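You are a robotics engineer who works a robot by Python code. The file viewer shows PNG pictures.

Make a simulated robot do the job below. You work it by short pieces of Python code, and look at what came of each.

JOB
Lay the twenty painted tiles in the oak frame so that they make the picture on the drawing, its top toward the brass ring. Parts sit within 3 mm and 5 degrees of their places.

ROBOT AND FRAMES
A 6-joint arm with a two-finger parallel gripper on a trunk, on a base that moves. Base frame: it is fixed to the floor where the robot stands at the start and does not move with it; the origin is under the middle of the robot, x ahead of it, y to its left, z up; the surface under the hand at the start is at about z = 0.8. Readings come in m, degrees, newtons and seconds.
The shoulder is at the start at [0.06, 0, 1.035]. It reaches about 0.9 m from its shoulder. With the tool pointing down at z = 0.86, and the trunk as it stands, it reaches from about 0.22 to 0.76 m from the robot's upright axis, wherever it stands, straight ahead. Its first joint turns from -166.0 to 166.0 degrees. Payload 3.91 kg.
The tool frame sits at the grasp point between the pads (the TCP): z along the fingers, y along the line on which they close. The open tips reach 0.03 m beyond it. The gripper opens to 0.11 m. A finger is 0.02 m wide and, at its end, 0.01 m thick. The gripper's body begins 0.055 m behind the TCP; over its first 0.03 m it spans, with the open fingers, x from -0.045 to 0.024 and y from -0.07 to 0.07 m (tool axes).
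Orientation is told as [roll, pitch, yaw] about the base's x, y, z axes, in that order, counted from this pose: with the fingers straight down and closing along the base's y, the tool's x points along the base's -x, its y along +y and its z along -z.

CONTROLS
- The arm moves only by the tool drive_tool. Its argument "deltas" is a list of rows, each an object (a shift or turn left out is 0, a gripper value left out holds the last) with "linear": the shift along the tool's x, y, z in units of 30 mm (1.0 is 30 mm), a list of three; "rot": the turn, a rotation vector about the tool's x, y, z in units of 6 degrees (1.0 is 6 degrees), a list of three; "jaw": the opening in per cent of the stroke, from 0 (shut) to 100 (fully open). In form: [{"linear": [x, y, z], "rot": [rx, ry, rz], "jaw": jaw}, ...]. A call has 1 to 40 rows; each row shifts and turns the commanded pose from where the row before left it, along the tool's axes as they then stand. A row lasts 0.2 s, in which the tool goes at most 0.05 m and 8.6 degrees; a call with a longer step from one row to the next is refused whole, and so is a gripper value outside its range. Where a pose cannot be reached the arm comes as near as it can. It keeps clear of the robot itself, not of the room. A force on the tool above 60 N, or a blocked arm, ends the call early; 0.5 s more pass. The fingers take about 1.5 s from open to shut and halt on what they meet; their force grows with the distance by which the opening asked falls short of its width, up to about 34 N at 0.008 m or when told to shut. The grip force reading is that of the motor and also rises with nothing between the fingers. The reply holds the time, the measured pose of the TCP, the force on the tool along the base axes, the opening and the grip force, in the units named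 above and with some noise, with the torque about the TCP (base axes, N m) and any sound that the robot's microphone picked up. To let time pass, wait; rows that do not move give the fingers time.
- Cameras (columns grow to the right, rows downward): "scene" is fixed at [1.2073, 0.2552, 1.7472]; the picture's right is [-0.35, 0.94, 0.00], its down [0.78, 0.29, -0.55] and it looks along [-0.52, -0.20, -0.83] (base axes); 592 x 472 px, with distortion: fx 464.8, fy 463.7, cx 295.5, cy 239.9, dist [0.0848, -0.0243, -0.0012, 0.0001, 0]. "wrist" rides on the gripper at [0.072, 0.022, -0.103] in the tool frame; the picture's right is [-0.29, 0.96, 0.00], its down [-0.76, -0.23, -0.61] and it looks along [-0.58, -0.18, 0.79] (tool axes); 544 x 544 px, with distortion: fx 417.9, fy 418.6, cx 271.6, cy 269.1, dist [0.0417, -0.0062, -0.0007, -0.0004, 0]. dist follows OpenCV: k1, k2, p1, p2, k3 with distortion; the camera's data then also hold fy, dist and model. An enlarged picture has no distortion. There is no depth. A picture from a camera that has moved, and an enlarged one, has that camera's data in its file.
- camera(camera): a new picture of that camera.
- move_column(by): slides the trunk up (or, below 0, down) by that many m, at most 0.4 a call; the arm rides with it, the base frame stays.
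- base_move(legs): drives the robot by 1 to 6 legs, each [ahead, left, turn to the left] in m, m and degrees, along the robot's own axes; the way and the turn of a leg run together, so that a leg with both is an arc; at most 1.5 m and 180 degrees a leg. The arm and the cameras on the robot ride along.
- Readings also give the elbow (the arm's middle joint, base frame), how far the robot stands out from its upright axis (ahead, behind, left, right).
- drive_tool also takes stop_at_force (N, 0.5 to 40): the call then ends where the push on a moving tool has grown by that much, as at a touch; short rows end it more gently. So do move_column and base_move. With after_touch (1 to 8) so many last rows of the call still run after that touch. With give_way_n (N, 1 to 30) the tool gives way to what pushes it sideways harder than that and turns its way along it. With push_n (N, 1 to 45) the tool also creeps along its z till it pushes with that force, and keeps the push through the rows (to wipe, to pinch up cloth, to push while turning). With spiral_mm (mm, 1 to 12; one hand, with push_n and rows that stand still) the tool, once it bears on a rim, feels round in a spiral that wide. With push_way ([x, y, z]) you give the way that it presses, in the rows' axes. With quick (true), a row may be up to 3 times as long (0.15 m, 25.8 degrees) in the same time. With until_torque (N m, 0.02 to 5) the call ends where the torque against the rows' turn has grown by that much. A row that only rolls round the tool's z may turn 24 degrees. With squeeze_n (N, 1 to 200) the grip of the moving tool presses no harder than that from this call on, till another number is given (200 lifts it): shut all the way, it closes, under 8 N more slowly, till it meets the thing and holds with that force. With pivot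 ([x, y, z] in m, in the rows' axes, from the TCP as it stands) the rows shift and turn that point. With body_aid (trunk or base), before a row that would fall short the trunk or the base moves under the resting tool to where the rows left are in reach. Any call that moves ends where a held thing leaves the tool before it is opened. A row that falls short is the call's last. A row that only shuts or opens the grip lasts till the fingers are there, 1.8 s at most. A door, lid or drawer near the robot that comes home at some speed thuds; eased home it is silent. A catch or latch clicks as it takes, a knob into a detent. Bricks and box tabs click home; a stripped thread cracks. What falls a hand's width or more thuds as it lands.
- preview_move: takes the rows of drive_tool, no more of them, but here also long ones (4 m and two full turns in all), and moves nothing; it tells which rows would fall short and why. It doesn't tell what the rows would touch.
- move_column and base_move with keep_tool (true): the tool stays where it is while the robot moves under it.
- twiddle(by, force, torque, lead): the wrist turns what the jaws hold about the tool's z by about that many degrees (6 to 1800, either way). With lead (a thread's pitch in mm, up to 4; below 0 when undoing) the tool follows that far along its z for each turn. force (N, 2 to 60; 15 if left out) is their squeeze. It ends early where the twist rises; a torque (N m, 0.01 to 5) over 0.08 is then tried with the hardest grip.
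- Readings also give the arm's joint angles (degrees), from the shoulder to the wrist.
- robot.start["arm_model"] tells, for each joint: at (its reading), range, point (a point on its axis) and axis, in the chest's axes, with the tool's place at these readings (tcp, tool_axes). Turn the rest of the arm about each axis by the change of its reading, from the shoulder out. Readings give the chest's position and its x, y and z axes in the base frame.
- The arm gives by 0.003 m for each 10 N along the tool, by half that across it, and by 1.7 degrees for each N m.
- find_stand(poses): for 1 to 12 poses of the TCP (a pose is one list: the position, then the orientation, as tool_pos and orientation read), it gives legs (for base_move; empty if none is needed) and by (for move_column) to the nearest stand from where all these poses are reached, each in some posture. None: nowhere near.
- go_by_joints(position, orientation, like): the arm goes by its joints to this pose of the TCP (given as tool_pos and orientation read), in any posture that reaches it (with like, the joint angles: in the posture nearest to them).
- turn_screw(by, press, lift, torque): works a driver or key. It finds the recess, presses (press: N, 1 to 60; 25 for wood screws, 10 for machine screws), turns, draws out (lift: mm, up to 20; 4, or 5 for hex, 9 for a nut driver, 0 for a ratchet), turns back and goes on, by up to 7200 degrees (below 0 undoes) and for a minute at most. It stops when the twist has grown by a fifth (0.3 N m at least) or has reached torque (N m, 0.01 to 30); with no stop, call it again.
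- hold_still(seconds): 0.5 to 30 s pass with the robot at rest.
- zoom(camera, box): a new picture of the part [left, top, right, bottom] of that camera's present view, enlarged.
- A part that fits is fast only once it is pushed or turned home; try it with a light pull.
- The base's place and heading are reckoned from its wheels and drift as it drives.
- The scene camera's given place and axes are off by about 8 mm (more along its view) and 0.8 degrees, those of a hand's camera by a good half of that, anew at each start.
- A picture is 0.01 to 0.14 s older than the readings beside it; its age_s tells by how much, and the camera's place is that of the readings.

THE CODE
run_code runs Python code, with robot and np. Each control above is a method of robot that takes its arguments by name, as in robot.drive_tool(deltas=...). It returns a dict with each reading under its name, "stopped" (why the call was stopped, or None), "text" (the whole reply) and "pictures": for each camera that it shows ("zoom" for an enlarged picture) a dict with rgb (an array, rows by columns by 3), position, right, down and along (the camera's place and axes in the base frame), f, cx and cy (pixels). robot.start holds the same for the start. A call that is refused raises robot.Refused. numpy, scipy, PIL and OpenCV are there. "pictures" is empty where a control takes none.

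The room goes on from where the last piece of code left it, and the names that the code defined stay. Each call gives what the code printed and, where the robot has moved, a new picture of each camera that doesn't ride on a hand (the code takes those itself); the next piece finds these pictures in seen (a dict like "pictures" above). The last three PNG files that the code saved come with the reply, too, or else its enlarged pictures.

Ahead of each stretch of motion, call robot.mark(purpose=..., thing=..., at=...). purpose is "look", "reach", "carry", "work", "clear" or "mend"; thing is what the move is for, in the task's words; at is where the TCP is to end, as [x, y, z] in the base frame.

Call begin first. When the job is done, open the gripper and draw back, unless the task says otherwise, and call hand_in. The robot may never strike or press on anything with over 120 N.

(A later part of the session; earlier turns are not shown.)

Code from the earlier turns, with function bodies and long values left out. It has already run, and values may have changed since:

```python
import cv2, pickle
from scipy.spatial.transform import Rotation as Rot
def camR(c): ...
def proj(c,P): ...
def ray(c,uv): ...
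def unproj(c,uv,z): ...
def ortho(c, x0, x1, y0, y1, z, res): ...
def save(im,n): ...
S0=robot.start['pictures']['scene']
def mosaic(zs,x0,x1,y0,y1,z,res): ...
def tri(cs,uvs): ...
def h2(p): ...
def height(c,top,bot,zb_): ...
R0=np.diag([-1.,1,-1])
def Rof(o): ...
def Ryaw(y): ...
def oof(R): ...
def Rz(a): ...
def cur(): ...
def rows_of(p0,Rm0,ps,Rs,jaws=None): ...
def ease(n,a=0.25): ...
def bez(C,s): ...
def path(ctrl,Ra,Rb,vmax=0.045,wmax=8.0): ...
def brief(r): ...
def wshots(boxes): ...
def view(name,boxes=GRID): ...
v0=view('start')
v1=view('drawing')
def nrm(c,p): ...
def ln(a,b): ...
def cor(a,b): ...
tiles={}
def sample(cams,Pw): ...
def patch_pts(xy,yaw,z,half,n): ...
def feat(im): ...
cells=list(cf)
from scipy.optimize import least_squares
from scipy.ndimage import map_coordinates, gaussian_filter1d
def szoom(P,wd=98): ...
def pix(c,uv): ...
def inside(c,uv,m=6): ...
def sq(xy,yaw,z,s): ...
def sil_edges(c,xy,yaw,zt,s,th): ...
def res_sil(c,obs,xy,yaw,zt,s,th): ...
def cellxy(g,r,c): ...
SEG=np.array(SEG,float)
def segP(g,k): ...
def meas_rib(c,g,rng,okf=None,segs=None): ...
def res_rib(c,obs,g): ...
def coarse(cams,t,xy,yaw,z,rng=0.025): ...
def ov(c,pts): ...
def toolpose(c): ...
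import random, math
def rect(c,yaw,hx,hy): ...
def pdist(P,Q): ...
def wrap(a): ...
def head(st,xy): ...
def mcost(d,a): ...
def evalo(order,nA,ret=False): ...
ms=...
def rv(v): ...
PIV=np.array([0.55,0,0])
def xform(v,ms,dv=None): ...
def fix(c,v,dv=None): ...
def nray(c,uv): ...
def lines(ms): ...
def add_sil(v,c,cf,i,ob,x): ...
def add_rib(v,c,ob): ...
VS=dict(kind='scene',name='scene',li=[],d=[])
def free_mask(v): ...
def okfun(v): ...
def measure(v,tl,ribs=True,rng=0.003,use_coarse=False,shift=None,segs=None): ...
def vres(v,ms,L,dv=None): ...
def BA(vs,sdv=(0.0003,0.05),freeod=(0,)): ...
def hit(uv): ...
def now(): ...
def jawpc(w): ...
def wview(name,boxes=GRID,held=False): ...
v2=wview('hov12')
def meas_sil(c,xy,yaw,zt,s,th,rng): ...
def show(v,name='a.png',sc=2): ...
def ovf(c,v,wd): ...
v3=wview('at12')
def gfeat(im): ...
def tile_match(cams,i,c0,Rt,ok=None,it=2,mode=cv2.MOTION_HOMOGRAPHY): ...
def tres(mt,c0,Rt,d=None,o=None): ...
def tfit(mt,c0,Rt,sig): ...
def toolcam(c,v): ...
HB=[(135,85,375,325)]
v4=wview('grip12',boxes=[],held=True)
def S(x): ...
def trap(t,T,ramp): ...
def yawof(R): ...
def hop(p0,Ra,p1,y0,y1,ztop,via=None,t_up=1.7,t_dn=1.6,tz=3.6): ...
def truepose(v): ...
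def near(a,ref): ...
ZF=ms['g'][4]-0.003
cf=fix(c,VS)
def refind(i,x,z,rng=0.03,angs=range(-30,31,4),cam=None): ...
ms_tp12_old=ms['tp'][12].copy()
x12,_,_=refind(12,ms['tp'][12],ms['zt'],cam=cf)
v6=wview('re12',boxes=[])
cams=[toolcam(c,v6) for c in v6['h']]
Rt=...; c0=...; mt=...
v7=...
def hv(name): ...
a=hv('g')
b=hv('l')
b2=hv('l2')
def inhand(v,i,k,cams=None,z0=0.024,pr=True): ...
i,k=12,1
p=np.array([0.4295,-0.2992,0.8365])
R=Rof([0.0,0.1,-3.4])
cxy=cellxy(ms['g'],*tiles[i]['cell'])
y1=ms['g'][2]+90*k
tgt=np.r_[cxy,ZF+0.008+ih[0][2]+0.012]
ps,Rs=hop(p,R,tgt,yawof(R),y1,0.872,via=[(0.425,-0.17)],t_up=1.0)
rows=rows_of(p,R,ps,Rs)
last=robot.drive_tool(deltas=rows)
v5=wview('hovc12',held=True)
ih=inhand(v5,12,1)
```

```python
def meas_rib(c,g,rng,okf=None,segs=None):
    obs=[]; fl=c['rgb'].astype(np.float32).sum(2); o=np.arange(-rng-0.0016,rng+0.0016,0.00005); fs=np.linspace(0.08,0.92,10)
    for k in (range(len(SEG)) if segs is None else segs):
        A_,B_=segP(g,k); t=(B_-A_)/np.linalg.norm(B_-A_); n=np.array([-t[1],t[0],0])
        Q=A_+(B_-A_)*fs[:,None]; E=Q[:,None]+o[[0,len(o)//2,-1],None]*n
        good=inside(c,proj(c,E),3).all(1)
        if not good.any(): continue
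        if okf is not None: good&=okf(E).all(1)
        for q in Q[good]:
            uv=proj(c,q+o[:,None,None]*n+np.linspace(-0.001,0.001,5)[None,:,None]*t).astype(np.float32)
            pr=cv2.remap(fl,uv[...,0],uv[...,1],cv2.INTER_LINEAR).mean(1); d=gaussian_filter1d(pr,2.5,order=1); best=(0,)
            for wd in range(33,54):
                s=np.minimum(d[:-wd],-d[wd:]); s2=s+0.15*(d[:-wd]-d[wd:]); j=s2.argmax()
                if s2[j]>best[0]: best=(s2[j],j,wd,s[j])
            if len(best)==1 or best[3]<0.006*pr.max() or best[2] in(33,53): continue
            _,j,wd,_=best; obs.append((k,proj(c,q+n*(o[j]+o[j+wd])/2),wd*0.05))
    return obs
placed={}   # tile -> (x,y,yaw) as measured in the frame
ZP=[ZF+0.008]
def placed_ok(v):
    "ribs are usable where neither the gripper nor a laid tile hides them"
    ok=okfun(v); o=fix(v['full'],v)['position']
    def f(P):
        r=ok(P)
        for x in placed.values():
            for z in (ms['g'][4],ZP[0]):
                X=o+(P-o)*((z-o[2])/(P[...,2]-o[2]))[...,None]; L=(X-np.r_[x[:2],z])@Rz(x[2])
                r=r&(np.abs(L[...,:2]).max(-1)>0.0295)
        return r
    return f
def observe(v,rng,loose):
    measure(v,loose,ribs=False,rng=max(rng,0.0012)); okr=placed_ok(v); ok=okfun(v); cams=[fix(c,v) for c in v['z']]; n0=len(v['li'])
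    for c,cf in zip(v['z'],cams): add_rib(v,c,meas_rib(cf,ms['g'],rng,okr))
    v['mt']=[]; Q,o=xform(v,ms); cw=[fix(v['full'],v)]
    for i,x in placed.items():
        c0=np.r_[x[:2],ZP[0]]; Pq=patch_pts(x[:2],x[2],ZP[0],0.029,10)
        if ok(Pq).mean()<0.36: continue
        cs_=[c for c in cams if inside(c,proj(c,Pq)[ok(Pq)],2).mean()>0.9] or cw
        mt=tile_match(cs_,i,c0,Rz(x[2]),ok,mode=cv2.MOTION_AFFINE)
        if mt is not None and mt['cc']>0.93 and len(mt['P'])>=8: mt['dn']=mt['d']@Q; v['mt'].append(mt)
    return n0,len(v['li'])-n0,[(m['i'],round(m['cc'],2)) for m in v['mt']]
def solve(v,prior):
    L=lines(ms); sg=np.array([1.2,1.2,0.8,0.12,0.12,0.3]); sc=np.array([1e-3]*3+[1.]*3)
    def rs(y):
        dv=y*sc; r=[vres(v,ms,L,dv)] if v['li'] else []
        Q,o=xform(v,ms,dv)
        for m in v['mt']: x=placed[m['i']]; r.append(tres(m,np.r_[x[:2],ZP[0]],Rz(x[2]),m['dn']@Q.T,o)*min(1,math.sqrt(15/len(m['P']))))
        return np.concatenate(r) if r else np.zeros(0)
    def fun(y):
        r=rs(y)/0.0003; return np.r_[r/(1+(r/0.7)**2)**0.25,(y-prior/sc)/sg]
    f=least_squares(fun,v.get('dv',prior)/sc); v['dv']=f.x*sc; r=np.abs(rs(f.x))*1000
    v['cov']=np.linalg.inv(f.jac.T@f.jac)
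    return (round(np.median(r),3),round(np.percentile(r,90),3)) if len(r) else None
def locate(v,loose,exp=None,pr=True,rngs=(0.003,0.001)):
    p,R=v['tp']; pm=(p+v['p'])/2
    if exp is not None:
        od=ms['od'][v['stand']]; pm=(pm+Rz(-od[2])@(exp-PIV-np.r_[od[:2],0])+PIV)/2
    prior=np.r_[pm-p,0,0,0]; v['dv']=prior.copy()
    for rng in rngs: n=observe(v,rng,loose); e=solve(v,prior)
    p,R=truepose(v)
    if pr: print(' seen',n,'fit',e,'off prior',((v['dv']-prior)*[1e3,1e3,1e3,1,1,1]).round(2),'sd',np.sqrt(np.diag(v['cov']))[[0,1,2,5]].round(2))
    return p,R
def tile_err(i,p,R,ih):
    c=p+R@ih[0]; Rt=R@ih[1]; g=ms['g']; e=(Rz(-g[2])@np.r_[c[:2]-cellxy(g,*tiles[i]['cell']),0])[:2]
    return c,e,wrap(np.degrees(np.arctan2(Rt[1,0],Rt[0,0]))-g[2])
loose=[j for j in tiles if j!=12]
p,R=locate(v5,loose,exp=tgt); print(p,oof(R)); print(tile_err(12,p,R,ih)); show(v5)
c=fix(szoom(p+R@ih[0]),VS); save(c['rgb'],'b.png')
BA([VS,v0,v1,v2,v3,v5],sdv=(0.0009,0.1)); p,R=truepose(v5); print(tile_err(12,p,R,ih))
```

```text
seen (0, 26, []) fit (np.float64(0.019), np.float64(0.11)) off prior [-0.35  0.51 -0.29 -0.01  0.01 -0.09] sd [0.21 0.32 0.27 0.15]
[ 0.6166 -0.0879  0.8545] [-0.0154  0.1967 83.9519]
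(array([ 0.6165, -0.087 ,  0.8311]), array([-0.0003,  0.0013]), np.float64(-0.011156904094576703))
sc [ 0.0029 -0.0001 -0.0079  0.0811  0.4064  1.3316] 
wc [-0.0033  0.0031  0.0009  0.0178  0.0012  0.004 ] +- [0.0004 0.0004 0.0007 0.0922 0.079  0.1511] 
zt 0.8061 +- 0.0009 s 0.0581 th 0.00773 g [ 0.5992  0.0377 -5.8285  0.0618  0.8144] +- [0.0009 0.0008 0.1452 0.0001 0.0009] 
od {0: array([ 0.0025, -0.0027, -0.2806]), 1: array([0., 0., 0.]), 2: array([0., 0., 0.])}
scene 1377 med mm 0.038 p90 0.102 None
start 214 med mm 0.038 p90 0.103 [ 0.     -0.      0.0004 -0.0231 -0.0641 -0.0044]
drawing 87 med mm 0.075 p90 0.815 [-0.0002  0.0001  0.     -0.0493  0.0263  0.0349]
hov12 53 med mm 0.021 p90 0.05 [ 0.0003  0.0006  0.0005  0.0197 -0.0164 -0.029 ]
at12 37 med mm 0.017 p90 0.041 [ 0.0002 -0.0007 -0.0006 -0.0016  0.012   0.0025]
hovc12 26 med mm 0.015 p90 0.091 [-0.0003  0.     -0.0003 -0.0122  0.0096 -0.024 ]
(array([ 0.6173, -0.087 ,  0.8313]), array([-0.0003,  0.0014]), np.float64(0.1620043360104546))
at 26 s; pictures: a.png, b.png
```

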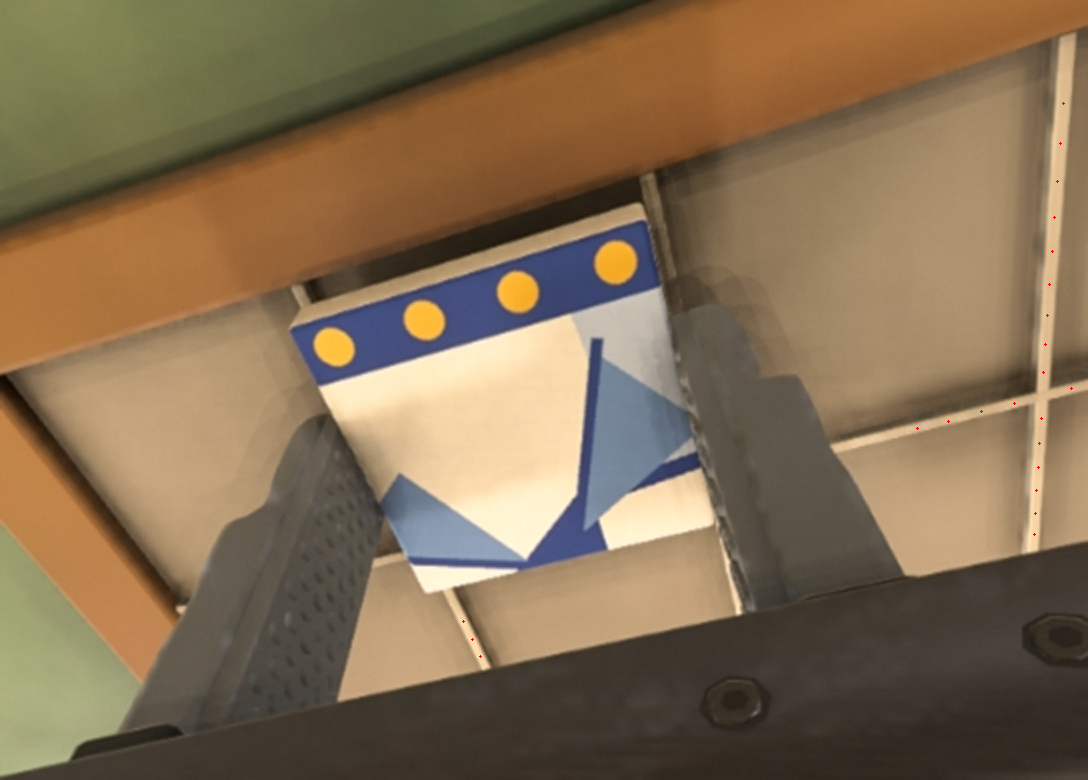

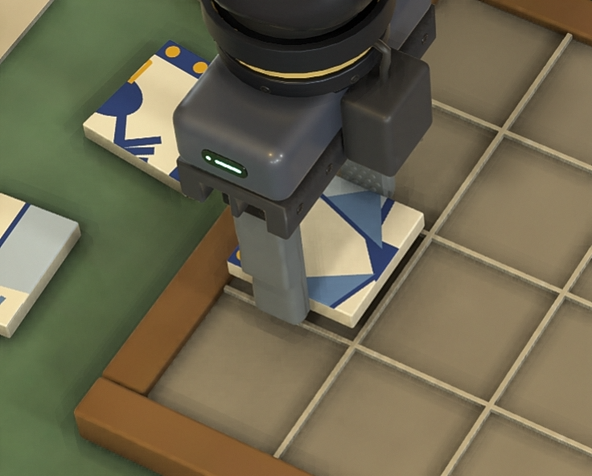

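```python
cf=fix(v5['full'],v5); g=ms['g']
for z in (g[4],g[4]+0.002): print(((unproj(cf,h2([(647,173),(297,286),(8,375),(1066,36)]),z)-np.r_[g[:2],0])@Rz(g[2]))[:,:2].round(4))
TIP=0.0305
def goal(i,k,ih,ztip):
    g=ms['g']; y=g[2]+90*k; R=Ryaw(y); Rt=R@ih[1]; y-=wrap(np.degrees(np.arctan2(Rt[1,0],Rt[0,0]))-g[2]); R=Ryaw(y)
    return np.r_[cellxy(g,*tiles[i]['cell'])-(R@ih[0])[:2],ztip+TIP],R
def descend(p,R,q,Q,n=3):
    es=[1.]*n if n==1 else list(np.minimum(1,np.arange(1,n+1)/(n-1))); ez={1:[1.],2:[.6,1.],3:[.35,.8,1.],4:[.25,.6,.88,1.]}[n]
    d=Rot.from_matrix(R.T@Q).as_rotvec()
    ps=[np.r_[p[:2]+(q-p)[:2]*a,p[2]+(q-p)[2]*b] for a,b in zip(es,ez)]; Rs=[R@Rot.from_rotvec(d*a).as_matrix() for a in es]
    return rows_of(p,R,ps,Rs)
q,Q=goal(12,1,ih,g[4]+0.0007); print(p,q)
last=robot.drive_tool(deltas=descend(p,R,q,Q),stop_at_force=3); brief(last)
v8=wview('low12',held=True); v8['h']=wshots(HB); ih=inhand(v8,12,1)
p,R=locate(v8,loose,exp=q); print(p,oof(R)); print(tile_err(12,p,R,ih)); show(v8)
```

```text
[[-0.0001 -0.1532]
 [ 0.0619 -0.1529]
 [ 0.1202 -0.1527]
 [-0.0616 -0.1529]]
[[ 0.     -0.1537]
 [ 0.0611 -0.1534]
 [ 0.1186 -0.1532]
 [-0.0607 -0.1534]]
[ 0.6173 -0.0879  0.8546] [ 0.6174 -0.0894  0.8456]
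{'t': 27.2, 'tool_pos': [0.6169, -0.0904, 0.8464], 'orientation': [0.0, 0.1, 84.2], 'contact_force': [-0.3, 0.4, 1.3], 'width': 0.057, 'gripper_force': 33.7, 'joint angles': [-7.8, 40.6, 0.0, 100.0, -0.2, 39.4, -83.3], 'stopped': "stopped in row 3: the force on the tool changed by as much as was asked; the commanded pose now lies on the row's line, as far along as the tool got"}
 in hand mm [-0.89  0.24 23.17] rot [-0.17 -0.09 -0.16] cc 0.978 rms 0.005
 seen (0, 12, []) fit (np.float64(0.019), np.float64(0.063)) off prior [ 0.09  0.55  0.21  0.01  0.   -0.04] sd [0.29 0.42 0.26 0.26]
[ 0.6175 -0.0891  0.8461] [-0.0095  0.0459 83.9599]
(array([ 0.6173, -0.0882,  0.823 ]), array([-0.0001,  0.0002]), np.float64(-0.055109195868169536))
at 27 s; pictures: scene, a.png
```

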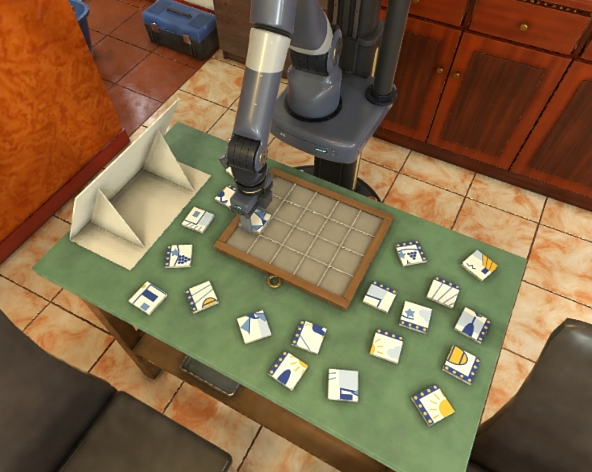

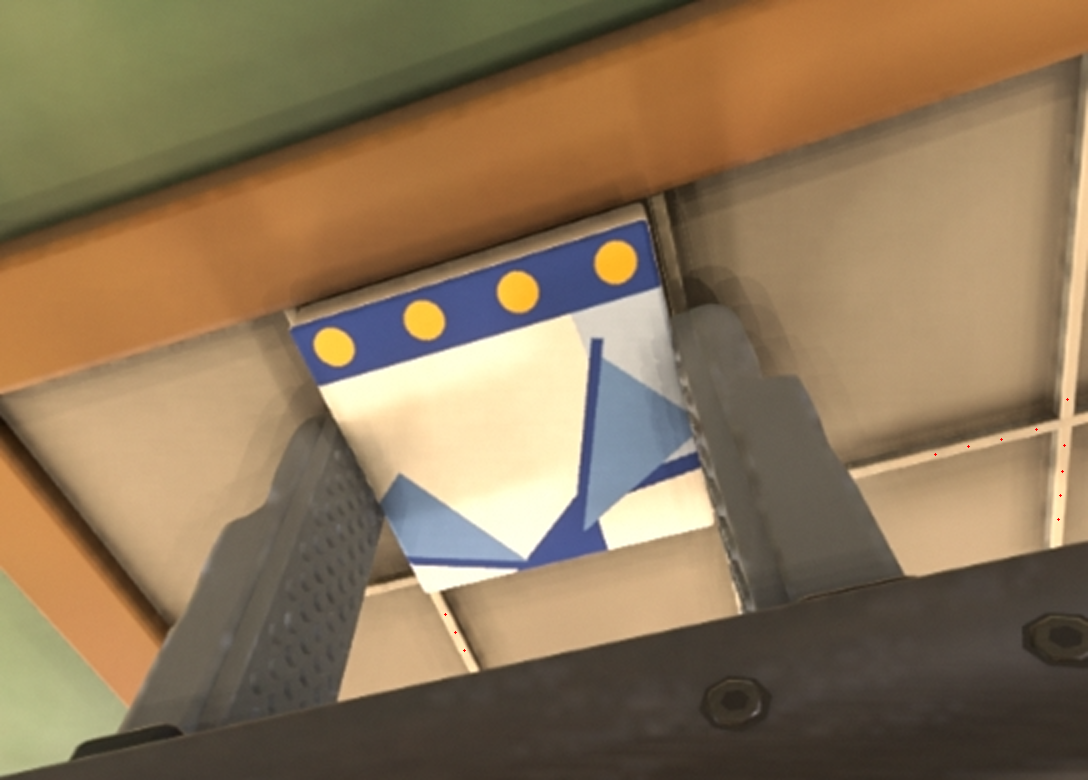

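```python
print(last['text'])
z1=robot.zoom(camera='wrist',box=[125,115,215,205])['pictures']['zoom']; z2=robot.zoom(camera='wrist',box=[285,80,375,170])['pictures']['zoom']
save(np.hstack([z1['rgb'],z2['rgb']]),'a.png')
c=fix(szoom(p+R@ih[0]),VS); save(cv2.resize(c['rgb'][120:400,150:480],None,fx=3.5,fy=3.5,interpolation=cv2.INTER_CUBIC),'b.png')
```

```text
t: 27.2
tool_pos: [0.6169, -0.0904, 0.8464]
orientation: [0.0, 0.1, 84.2]
contact_force: [-0.3, 0.4, 1.3]
moment: [0.06, -0.02, 0.0]
width: 0.057
gripper_force: 33.7
joint angles: [-7.8, 40.6, 0.0, 100.0, -0.2, 39.4, -83.3]
elbow: [0.4256, -0.0928, 1.3323]
joints allow a turn about the tool's z of: [250.0, -80.0]
trunk travel left (down, up): [-0.475, 0.115]
robot x, y, heading: [0.155, -0.0857, -7.4]
stands out: [0.518, 0.296, 0.296, 0.296]
chest position: [0.153, -0.0852, 1.0348]
chest axes: [[0.9921, -0.1253, -0.0007], [0.1253, 0.9921, -0.0006], [0.0008, 0.0005, 1.0]]
stopped in row 3: the force on the tool changed by as much as was asked; the commanded pose now lies on the row's line, as far along as the tool got
at 27 s; pictures: a.png, b.png
```

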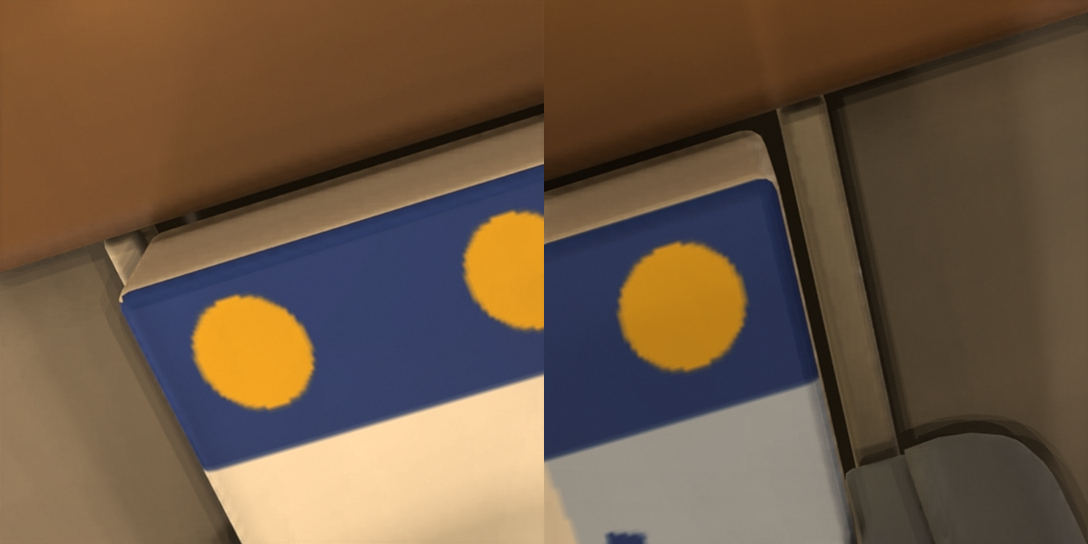

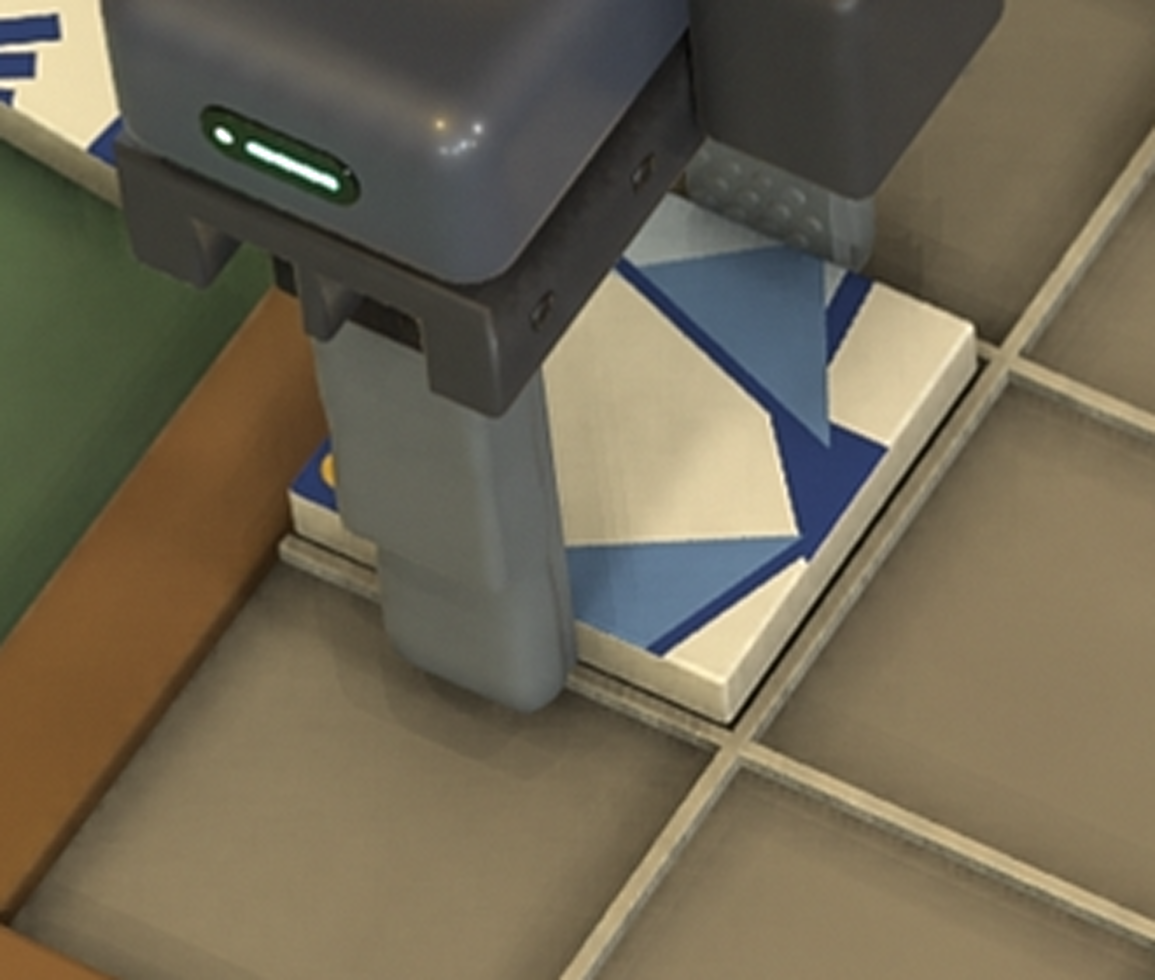

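```python
robot.mark(purpose='clear',thing='painted tile with the windmill sails, right edge',at=[float(a) for a in p])
last=robot.drive_tool(deltas=[{'linear':[0,0,-0.0004/0.03],'jaw':jawpc(0.070)},{}]); brief(last); print(last['text'].split('\n')[-1])
v9=wview('rel12'); v9['h']=wshots(HB)
def seat(v,i,k,z0):
    cams=[toolcam(c,v) for c in v['h']]; Rt=R0.T@Rz(-90*k); c1,R1=np.array([0,0,z0]),Rt
    ok=lambda P:~((np.abs(P[...,1])>0.024)&(np.abs(P[...,0])<0.018))
    for _ in range(2):
        mt=tile_match(cams,i,c1,R1,ok)
        if mt is None: return None
        c1,R1,e=tfit(mt,c1,R1,[9,9,5,3,3,5])
    print(' below hand mm',(c1*1000).round(2),'rot',np.degrees(Rot.from_matrix(R1@Rt.T).as_rotvec()).round(2),'cc',round(mt['cc'],3)); return c1,R1
s=seat(v9,12,1,0.027)
p,R=locate(v9,loose,exp=p); print(p,oof(R)); print(tile_err(12,p,R,s)); show(v9)
c=fix(szoom(p+R@ih[0]),VS); save(cv2.resize(c['rgb'][120:400,150:480],None,fx=3.5,fy=3.5,interpolation=cv2.INTER_CUBIC),'b.png')
```

```text
{'t': 28.0, 'tool_pos': [0.6171, -0.09, 0.849], 'orientation': [0.4, -0.2, 84.0], 'contact_force': [-0.5, 0.4, -0.2], 'width': 0.07, 'gripper_force': 0.1, 'joint angles': [-7.4, 40.6, 0.0, 99.8, 0.5, 39.8, -84.3], 'stopped': None}
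chest axes: [[0.9921, -0.1253, -0.0008], [0.1253, 0.9921, -0.0006], [0.0008, 0.0005, 1.0]]
 below hand mm [-1.92  0.85 25.81] rot [ 0.17  0.38 -0.12] cc 0.984
 seen (0, 18, []) fit (np.float64(0.012), np.float64(0.03)) off prior [ 0.01 -0.54  0.04 -0.    0.01 -0.05] sd [0.15 0.26 0.24 0.13]
[ 0.6178 -0.0902  0.8467] [ 0.3033 -0.2663 83.9409]
(array([ 0.617 , -0.0881,  0.8209]), array([-0.0005,  0.0003]), np.float64(-0.10590067668982783))
at 28 s; pictures: scene, a.png, b.png
```

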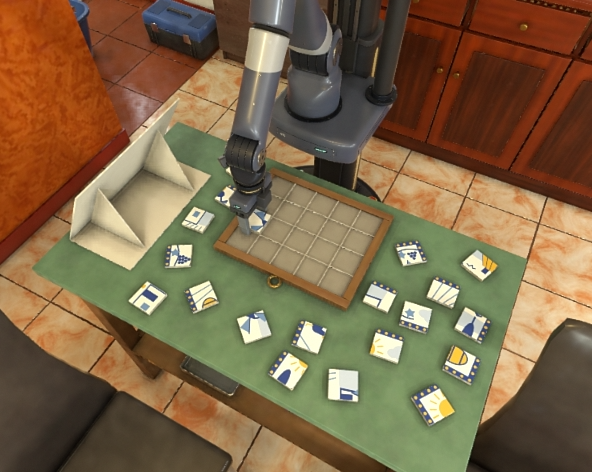

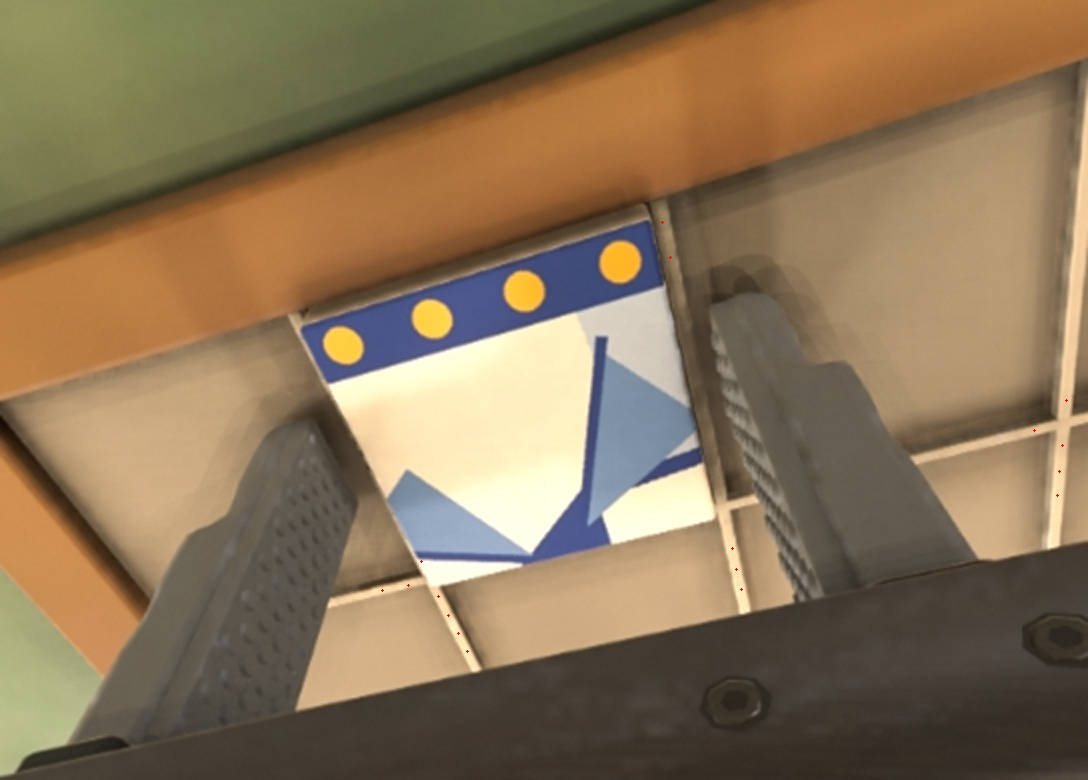

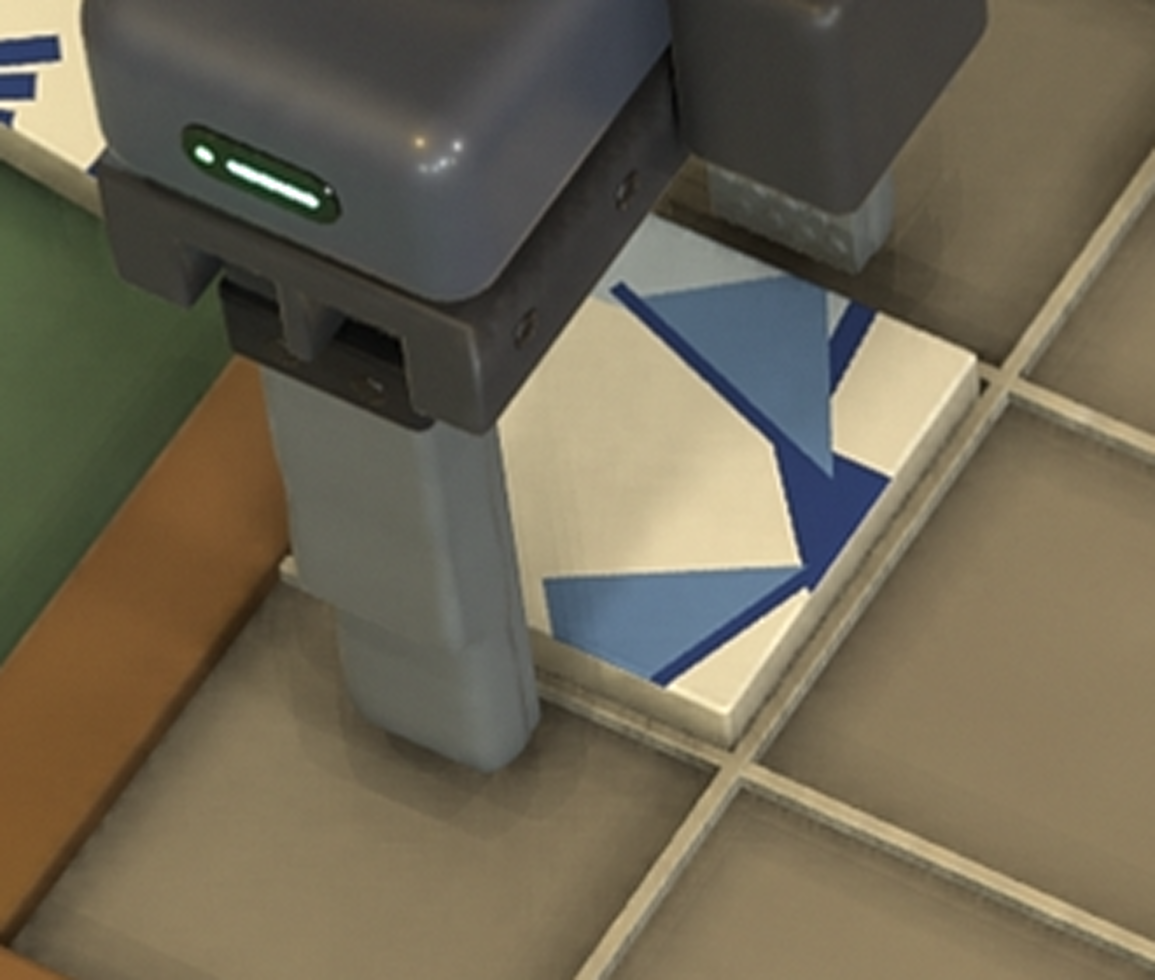

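```python
ZP[0]=0.8209
placed[12]=np.r_[(p+R@s[0])[:2],ms['g'][2]-0.1]
bel=[p.copy(),R.copy()]
NAMES={1:'sun, top left corner',2:'windmill foot with door',3:'sun rays and treetop',4:'rooster front',5:'windmill sails, left half',6:'furrows and barrel end',7:'house door',8:'vine with large grapes',9:'house window',10:'rooster tail, bottom left corner',11:'roof, left half',12:'windmill sails, right half',13:'sun rays and cloud',14:'barrel, bottom right corner',15:'cloud and vine leaf',16:'windmill foot, right edge',17:'tree trunk',18:'furrows',19:'small grapes, top right corner',20:'roof with chimney'}
def nm(i): return 'painted tile: '+NAMES[i]
def fl(a): return [round(float(x),4) for x in a]
class Halt(Exception): pass
def drive(rows,**kw):
    global last
    last=robot.drive_tool(deltas=rows,**kw)
    for r in rows:
        bel[0]=bel[0]+bel[1]@np.array(r.get('linear',[0,0,0]))*0.03; bel[1]=bel[1]@rv(np.array(r.get('rot',[0,0,0]))*6)
    extra=[l for l in last['text'].split('\n') if any(w_ in l for w_ in('sound','short','stopped','heard','thud','click'))]
    if extra: print(' !!',extra)
    if last['stopped']: brief(last); raise Halt(last['stopped'])
def blend(p,R,a=0.5,b=0.4):
    if p is not None: bel[0]=bel[0]+a*(p-bel[0])
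    bel[1]=Rot.from_rotvec(b*Rot.from_matrix(R@bel[1].T).as_rotvec()).as_matrix()@bel[1]
def loose_now(): return [j for j in tiles if j not in placed and j!=HELD[0]]
HELD=[None]; ZG=[0.8305]; log={}
def go(tgt,y1,ztop,via=None,jaw=None,**kw):
    y0=near(yawof(bel[1]),YAW[0]); ps,Rs=hop(bel[0],bel[1],tgt,y0,y1,ztop,via=via,**kw)
    rows=rows_of(bel[0],bel[1],ps,Rs,None if jaw is None else [jaw]*len(ps))
    t=robot.preview_move(deltas=rows)['text']
    if 'every row is in reach' not in t: raise Halt(t)
    drive(rows); YAW[0]=y1; return len(rows)
YAW=[84.]
def reach(i,k,yref,via=None,ztop=0.872,dxy=(0,0),**kw):
    x=ms['tp'][i]; y1=near(x[2]+90*k,yref); tgt=np.r_[x[:2]+dxy,ZG[0]]
    robot.mark(purpose='reach',thing=nm(i),at=fl(tgt))
    n=go(tgt,y1,ztop,via,**kw)
    v=wview('at%d'%i); v['h']=wshots(HB); print('tile',i,'rows',n,'t',last['t'],'pos',last['tool_pos'],'cmd',tgt.round(4),'ori',last['orientation'],round(y1,1),'F',last['contact_force'],'q',last['joint angles'])
    s=seat(v,i,k,0.024); log[i]=dict(at=v,pre=s,k=k,cmd=tgt)
    blend(None,truepose(v)[1],b=0.25)
    return v,s
def grip(i,k):
    drive([{'jaw':0}]); HELD[0]=i
    if not 0.055<last['width']<0.0595: raise Halt('width %s'%last['width'])
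def carry(i,k,yref,ih,via=None,ztop=0.874,**kw):
    q,Q=goal(i,k,ih,0); y1=near(yawof(Q),yref); q[2]=ZP[0]+0.0045+0.008+ih[0][2]
    robot.mark(purpose='carry',thing=nm(i),at=fl(np.r_[q[:2],ztip(i,k)+TIP]))
    n=go(q,y1,ztop,via,**kw); return check(i,k,'hov')
def check(i,k,tag):
    v=wview(tag+str(i),held=True); v['h']=wshots(HB); ih=inhand(v,i,k)
    p,R=locate(v,loose_now(),exp=bel[0]); c,e,a=tile_err(i,p,R,ih)
    print(' %s: err mm'%tag,(e*1000).round(2),'yaw',round(a,2),'tip z',round(p[2]-TIP,4),'off cmd',((p-bel[0])*1000).round(2),'tilt',oof(R)[:2].round(2),'F',last['contact_force'],'t',last['t'])
    log[i][tag]=v; return p,R,ih,e,a
def ztip(i,k):
    r,c=tiles[i]['cell']; occ={tiles[j]['cell'] for j in placed}; z=0.8156
    for n in ([(r,c-1),(r,c+1)] if k%2==0 else [(r-1,c),(r+1,c)]):
        if n in occ: z=max(z,ZP[0])
        elif n not in cells: z=max(z,0.8172)
    return z+0.0011
def lower(i,k,p,R,ih,n=3):
    q,Q=goal(i,k,ih,ztip(i,k)); drive(descend(p,R,q,Q,n)); return check(i,k,'low')
def release(i,k):
    robot.mark(purpose='clear',thing=nm(i),at=fl(bel[0]))
    drive([{'jaw':jawpc(0.070)}]); HELD[0]=None
    v=wview('rel%d'%i); v['h']=wshots(HB); s=seat(v,i,k,ztip(i,k)+TIP-ZP[0])
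    p,R=locate(v,[j for j in loose_now() if j!=i],exp=bel[0],pr=False); c,e,a=tile_err(i,p,R,s); n=(R@s[1])[:,2]
    print(' LAID',i,tiles[i]['cell'],'err mm',(e*1000).round(2),'yaw',round(a,2),'top z',round(c[2],4),'tilt',round(np.degrees(np.arccos(n[2])),2),'w',last['width'])
    placed[i]=np.r_[c[:2],ms['g'][2]+a]; log[i]['rel']=v; blend(p,R)
    return v
v,s=reach(5,1,41)
if s is None or abs(s[0][1])>0.004 or not 0.0225<s[0][2]<0.0252: raise Halt('check')
grip(5,1); ih=inhand(hv('g'),5,1)
p,R,ih,e,a=carry(5,1,83,ih); show(log[5]['hov'])
```

```text
tile 5 rows 12 t 30.8 pos [0.8683, 0.0247, 0.831] cmd [0.8684 0.0243 0.8305] ori [0.0, -0.3, 42.6] 42.4 F [0.1, 0.5, -0.4] q [-17.4, 76.2, 0.0, 28.4, 0.1, 75.1, -32.4]
 below hand mm [ 1.7  -1.53 24.58] rot [-0.43 -1.08  0.  ] cc 0.98
 in hand mm [ 2.12 -0.2  24.05] rot [-0.2  -0.02  0.04] cc 0.973 rms 0.017
 !! ['stopped in row 9: the held thing left the tool; the commanded pose is now the measured one']
{'t': 34.4, 'tool_pos': [0.6639, -0.0173, 0.8728], 'orientation': [-0.4, 0.2, 77.5], 'contact_force': [-0.5, -0.1, 0.7], 'width': 0.0, 'gripper_force': 26.7, 'joint angles': [-16.9, 42.4, 0.0, 89.0, -0.2, 48.2, -67.7], 'stopped': 'stopped in row 9: the held thing left the tool; the commanded pose is now the measured one'}
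Traceback (most recent call last):
  File "code32", line 68, in <module>
    p,R,ih,e,a=carry(5,1,83,ih); show(log[5]['hov'])
               ~~~~~^^^^^^^^^^^
  File "code32", line 43, in carry
    n=go(q,y1,ztop,via,**kw); return check(i,k,'hov')
  File "code32", line 27, in go
    drive(rows); YAW[0]=y1; return len(rows)
    ~~~~~^^^^^^
  File "code32", line 16, in drive
    if last['stopped']: brief(last); raise Halt(last['stopped'])
                                     ^^^^^^^^^^^^^^^^^^^^^^^^^^^
Halt: stopped in row 9: the held thing left the tool; the commanded pose is now the measured one
at 34 s; pictures: scene, 200_zoom.png, 201_zoom.png, 203_zoom.png
```

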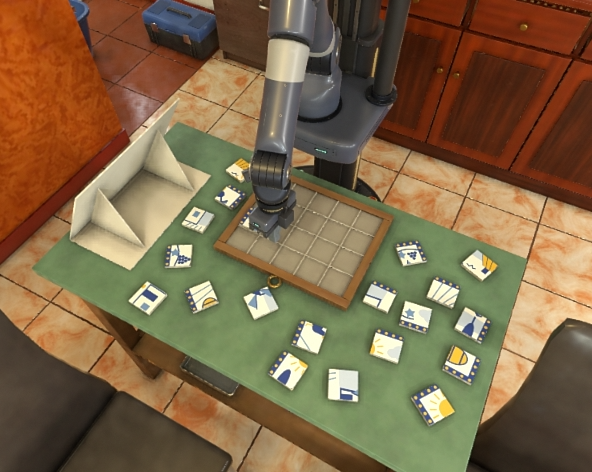

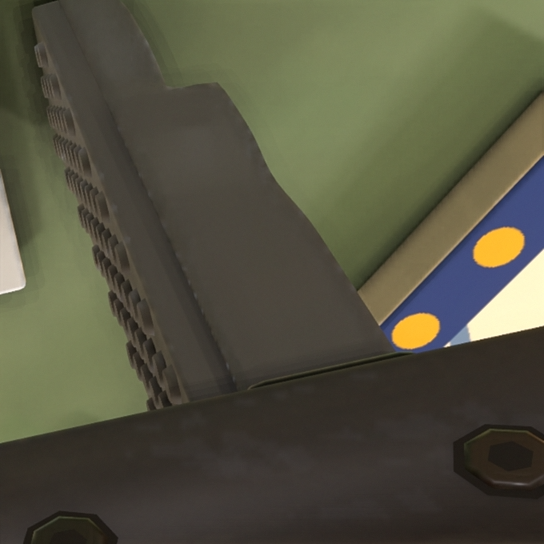

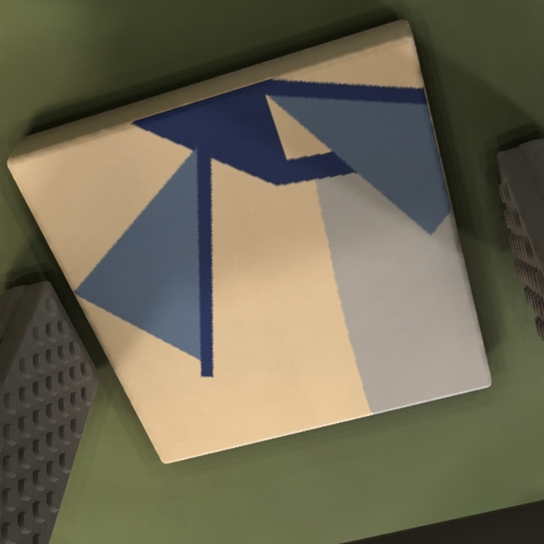

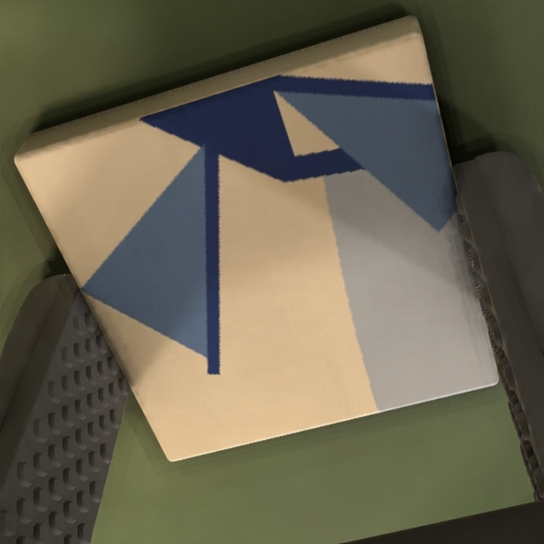

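```python
HELD[0]=None
x=ms['tp'][5].copy(); x0=np.r_[unproj(fix(S0,VS),[(260,303)],ms['zt'])[0,:2],x[2]+8]
c=szoom(np.r_[x0[:2],0.806]); cf=fix(c,VS); save(cv2.resize(c['rgb'],None,fx=2,fy=2,interpolation=cv2.INTER_CUBIC),'a.png')
x5,cc,e=refind(5,x0,ms['zt'],cam=cf,rng=0.015); print(x,x5,cc,e)
p0=log[5]['cmd']; q,Q=goal(5,1,ih,0); q[2]=0.857
ps,Rs=hop(p0,Ryaw(42.4),q,42.4,84.2,0.874)
for j,(q,Q) in enumerate(zip(ps,Rs)): print(j+1,q.round(4),round(yawof(Q),1))
print(last['text'])
for j in (4,6,3): print(j,refind(j,ms['tp'][j],ms['zt'],rng=0.006,angs=[0])[0]-ms['tp'][j])
```

```text
[  0.8684   0.0243 -47.6107] [  0.811    0.0141 -41.0803] 0.9997255645433479 0.01298045556714536
1 [0.8684 0.0243 0.8387] 42.4
2 [0.8674 0.0241 0.8559] 42.6
3 [0.8502 0.0206 0.8708] 45.5
4 [0.8126 0.0131 0.874 ] 51.9
5 [0.7697 0.0045 0.874 ] 59.3
6 [ 0.7267 -0.0042  0.874 ] 66.6
7 [ 0.6838 -0.0128  0.874 ] 73.9
8 [ 0.6448 -0.0206  0.8727] 80.6
9 [ 0.6254 -0.0245  0.8669] 83.9
10 [ 0.6237 -0.0248  0.8602] 84.2
11 [ 0.6237 -0.0248  0.857 ] 84.2
t: 34.4
tool_pos: [0.6639, -0.0173, 0.8728]
orientation: [-0.4, 0.2, 77.5]
contact_force: [-0.5, -0.1, 0.7]
moment: [0.01, 0.0, 0.01]
width: 0.0
gripper_force: 26.7
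joint angles: [-16.9, 42.4, 0.0, 89.0, -0.2, 48.2, -67.7]
elbow: [0.4328, -0.0563, 1.325]
joints allow a turn about the tool's z of: [240.0, -100.0]
trunk travel left (down, up): [-0.475, 0.115]
robot x, y, heading: [0.1551, -0.0857, -7.4]
stands out: [0.556, 0.296, 0.296, 0.296]
chest position: [0.1541, -0.0865, 1.0345]
chest axes: [[0.9921, -0.1253, -0.001], [0.1253, 0.9921, -0.0008], [0.0011, 0.0007, 1.0]]
stopped in row 9: the held thing left the tool; the commanded pose is now the measured one
4 [ 0.     -0.     -0.0016]
6 [0.0001 0.0001 0.0112]
3 [ 0.     -0.      0.0025]
at 34 s; pictures: a.png
```

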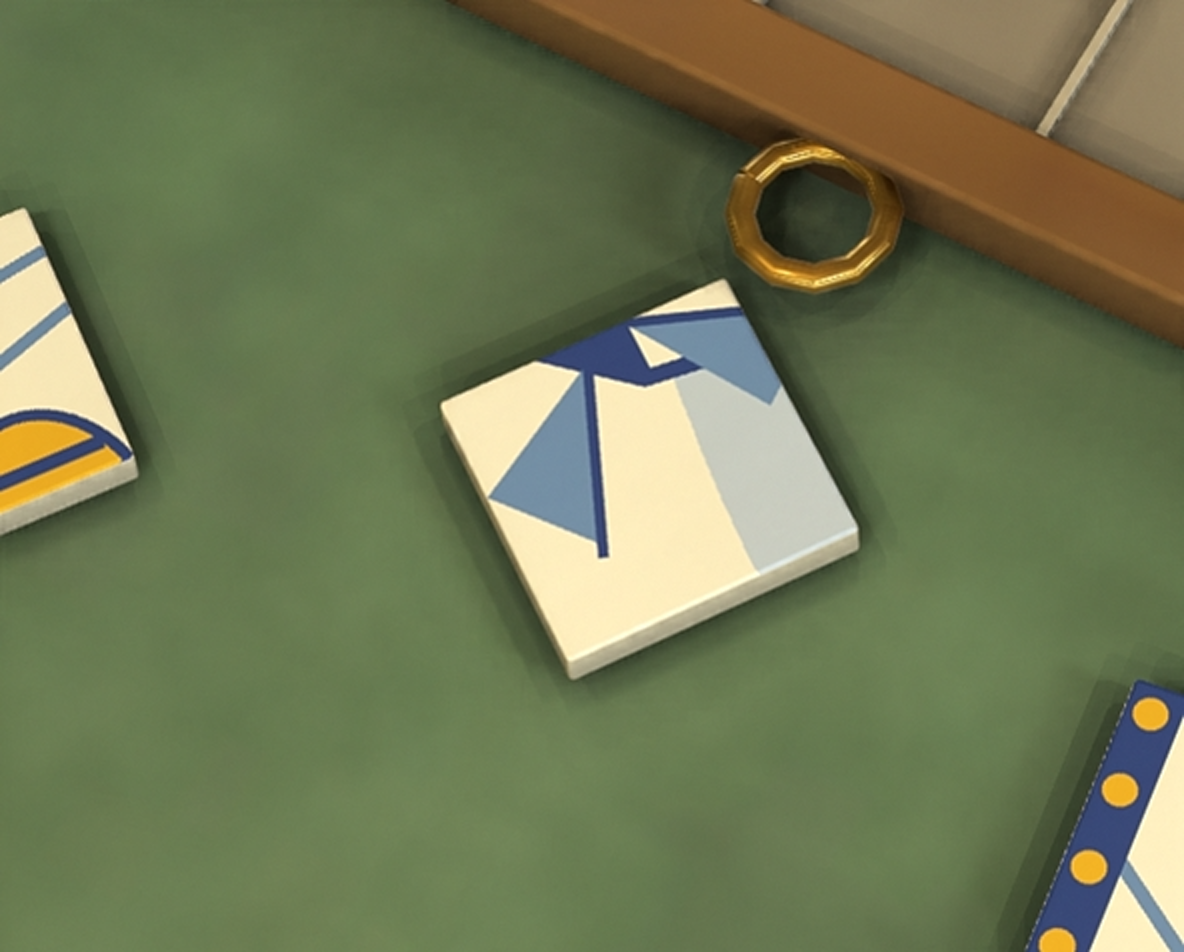

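```python
ms_tp5_old=ms['tp'][5].copy(); tp_map={i:x.copy() for i,x in ms['tp'].items()}
ms['tp'][5]=x5
for z in (0.803,0.812):
    rc=unproj(cf,h2([(814,214),(814,292)]),z); y=x5[2]+90; f=rect(x5[:2]+(0.034+0.005)*Rz(y)[:2,1],y,0.0102,0.0052)
    ring=rc[0,:2]+0.0165*np.array([[np.cos(a),np.sin(a)] for a in np.linspace(0,6.2,20)]); print(rc[0],np.linalg.norm(rc[0]-rc[1]),pdist(f,ring))
def resync():
    p,R=now(); bel[0]=(p+np.array(last['tool_pos']))/2; bel[1]=R; blend(None,Rof(last['orientation']),b=0.5); YAW[0]=near(yawof(R),YAW[0])
resync()
i,k=5,1; y1=x5[2]+90; ZG[0]=0.8298; tgt=np.r_[x5[:2],ZG[0]]
robot.mark(purpose='mend',thing=nm(5)+' (slipped)',at=fl(tgt))
go(tgt,y1,0.872,jaw=jawpc(0.068),t_up=0.0,t_dn=2.0)
v=wview('at5b'); v['h']=wshots(HB); brief(last); s=seat(v,5,1,0.024); inhand(v,5,1); log[5].update(at=v,cmd=tgt)
save(v['full']['rgb'],'a.png')
```

```text
[0.75   0.0205 0.803 ] 0.016606172768450226 0.009241950949451065
[0.7544 0.0228 0.812 ] 0.01644654861598618 0.004316482309637869
{'t': 36.5, 'tool_pos': [0.8119, 0.0146, 0.8306], 'orientation': [0.1, -0.2, 49.2], 'contact_force': [-0.1, -0.3, 0.5], 'width': 0.0677, 'gripper_force': 0.0, 'joint angles': [-17.4, 65.6, 0.0, 50.7, 0.2, 63.6, -39.1], 'stopped': None}
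 below hand mm [ 2.02 -1.02 24.46] rot [ 0.16 -0.71  0.13] cc 0.979
 in hand mm [ 2.15 -0.95 24.29] rot [ 0.08 -0.14  0.13] cc 0.982 rms 0.024
at 36 s; pictures: scene, a.png
```

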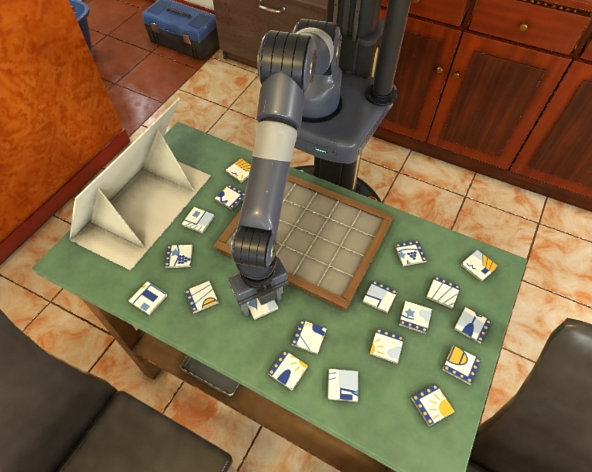

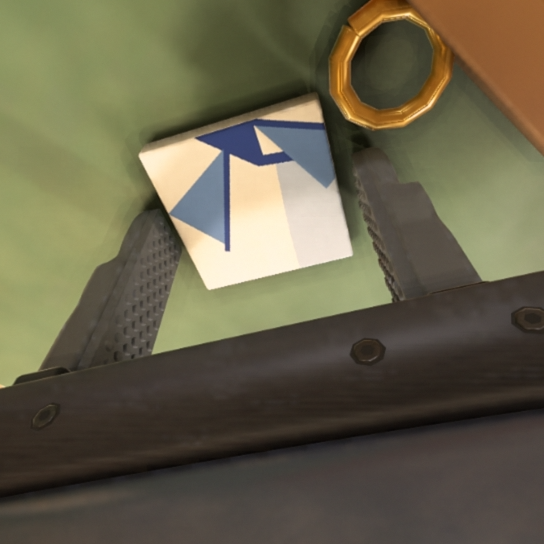

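```python
robot.mark(purpose='mend',thing=nm(5)+' (slipped)',at=fl(tgt+[0,0,0.005]))
drive([{'linear':[0.0019/0.03,-0.0008/0.03,0.0010/0.03]},{'jaw':0}]); HELD[0]=5; brief(last)
ih=inhand(hv('g'),5,1)
drive([{'linear':[0,0,-0.003/0.03]}]*2); brief(last)
ih=inhand(hv('g'),5,1)
```

```text
{'t': 37.5, 'tool_pos': [0.81, 0.0133, 0.8305], 'orientation': [0.1, 0.1, 49.2], 'contact_force': [0.7, 0.3, 0.6], 'width': 0.0569, 'gripper_force': 33.6, 'joint angles': [-17.3, 65.6, 0.0, 50.9, 0.1, 63.6, -39.1], 'stopped': None}
 in hand mm [ 0.42 -0.2  22.7 ] rot [ 0.09 -0.39  0.2 ] cc 0.973 rms 0.037
{'t': 38.3, 'tool_pos': [0.8111, 0.0129, 0.8358], 'orientation': [0.1, 0.0, 49.2], 'contact_force': [-0.8, 0.6, -1.0], 'width': 0.0569, 'gripper_force': 33.2, 'joint angles': [-17.3, 65.1, 0.0, 50.8, 0.1, 64.2, -39.2], 'stopped': None}
 in hand mm [ 0.4  -0.22 22.75] rot [ 0.09 -0.4   0.21] cc 0.974 rms 0.036
at 38 s; pictures: scene, 224_zoom.png, 226_zoom.png
```

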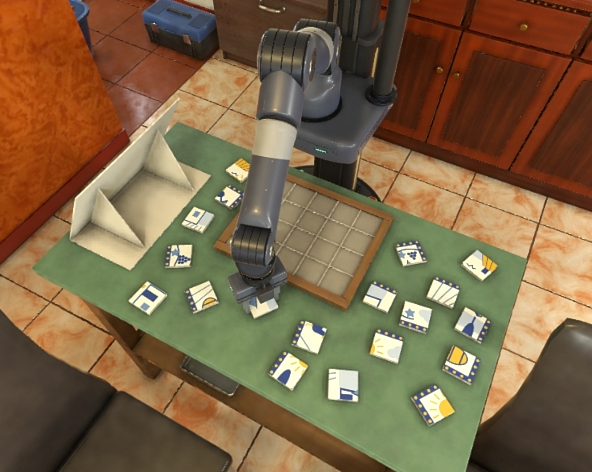

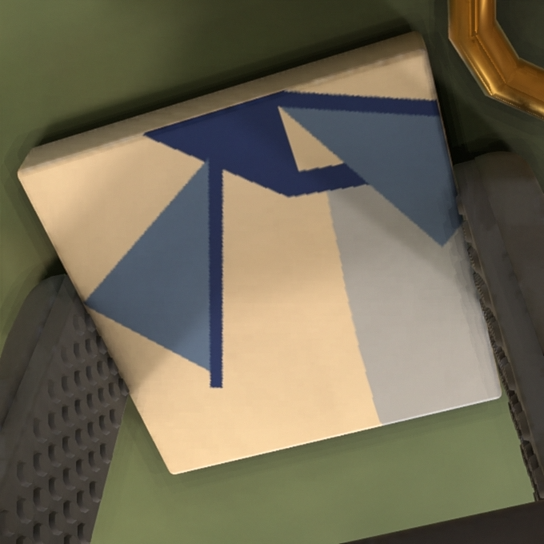

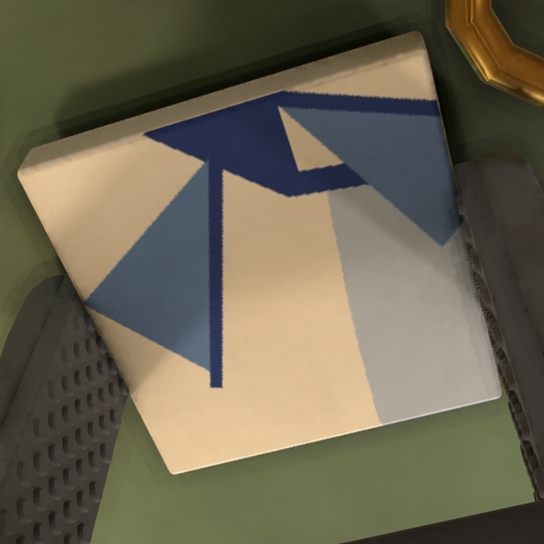

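```python
def go(tgt,y1,ztop,via=None,jaw=None,**kw):
    y0=near(yawof(bel[1]),YAW[0]); ps,Rs=hop(bel[0],bel[1],tgt,y0,y1,ztop,via=via,**kw)
    rows=rows_of(bel[0],bel[1],ps,Rs,None if jaw is None else [jaw]*len(ps))
    if HELD[0] is None:
        t=robot.preview_move(deltas=rows)['text']
        if 'every row is in reach' not in t: raise Halt(t)
    drive(rows); YAW[0]=y1; return len(rows)
p,R,ih,e,a=carry(5,1,83,ih,ztop=0.866,t_up=2.0,tz=4.0); show(log[5]['hov'])
```

```text
in hand mm [ 0.47 -0.18 22.6 ] rot [ 0.14 -0.38  0.2 ] cc 0.966 rms 0.045
 seen (0, 50, [(12, 0.99)]) fit (np.float64(0.023), np.float64(0.059)) off prior [-0.75  1.36 -0.1  -0.02 -0.02  0.01] sd [0.12 0.09 0.2  0.05]
 hov: err mm [-0.76  1.2 ] yaw 0.16 tip z 0.8266 off cmd [-0.63  1.37  0.92] tilt [-0.12  0.09] F [-0.4, 0.3, -0.1] t 40.5
at 41 s; pictures: scene, a.png
```

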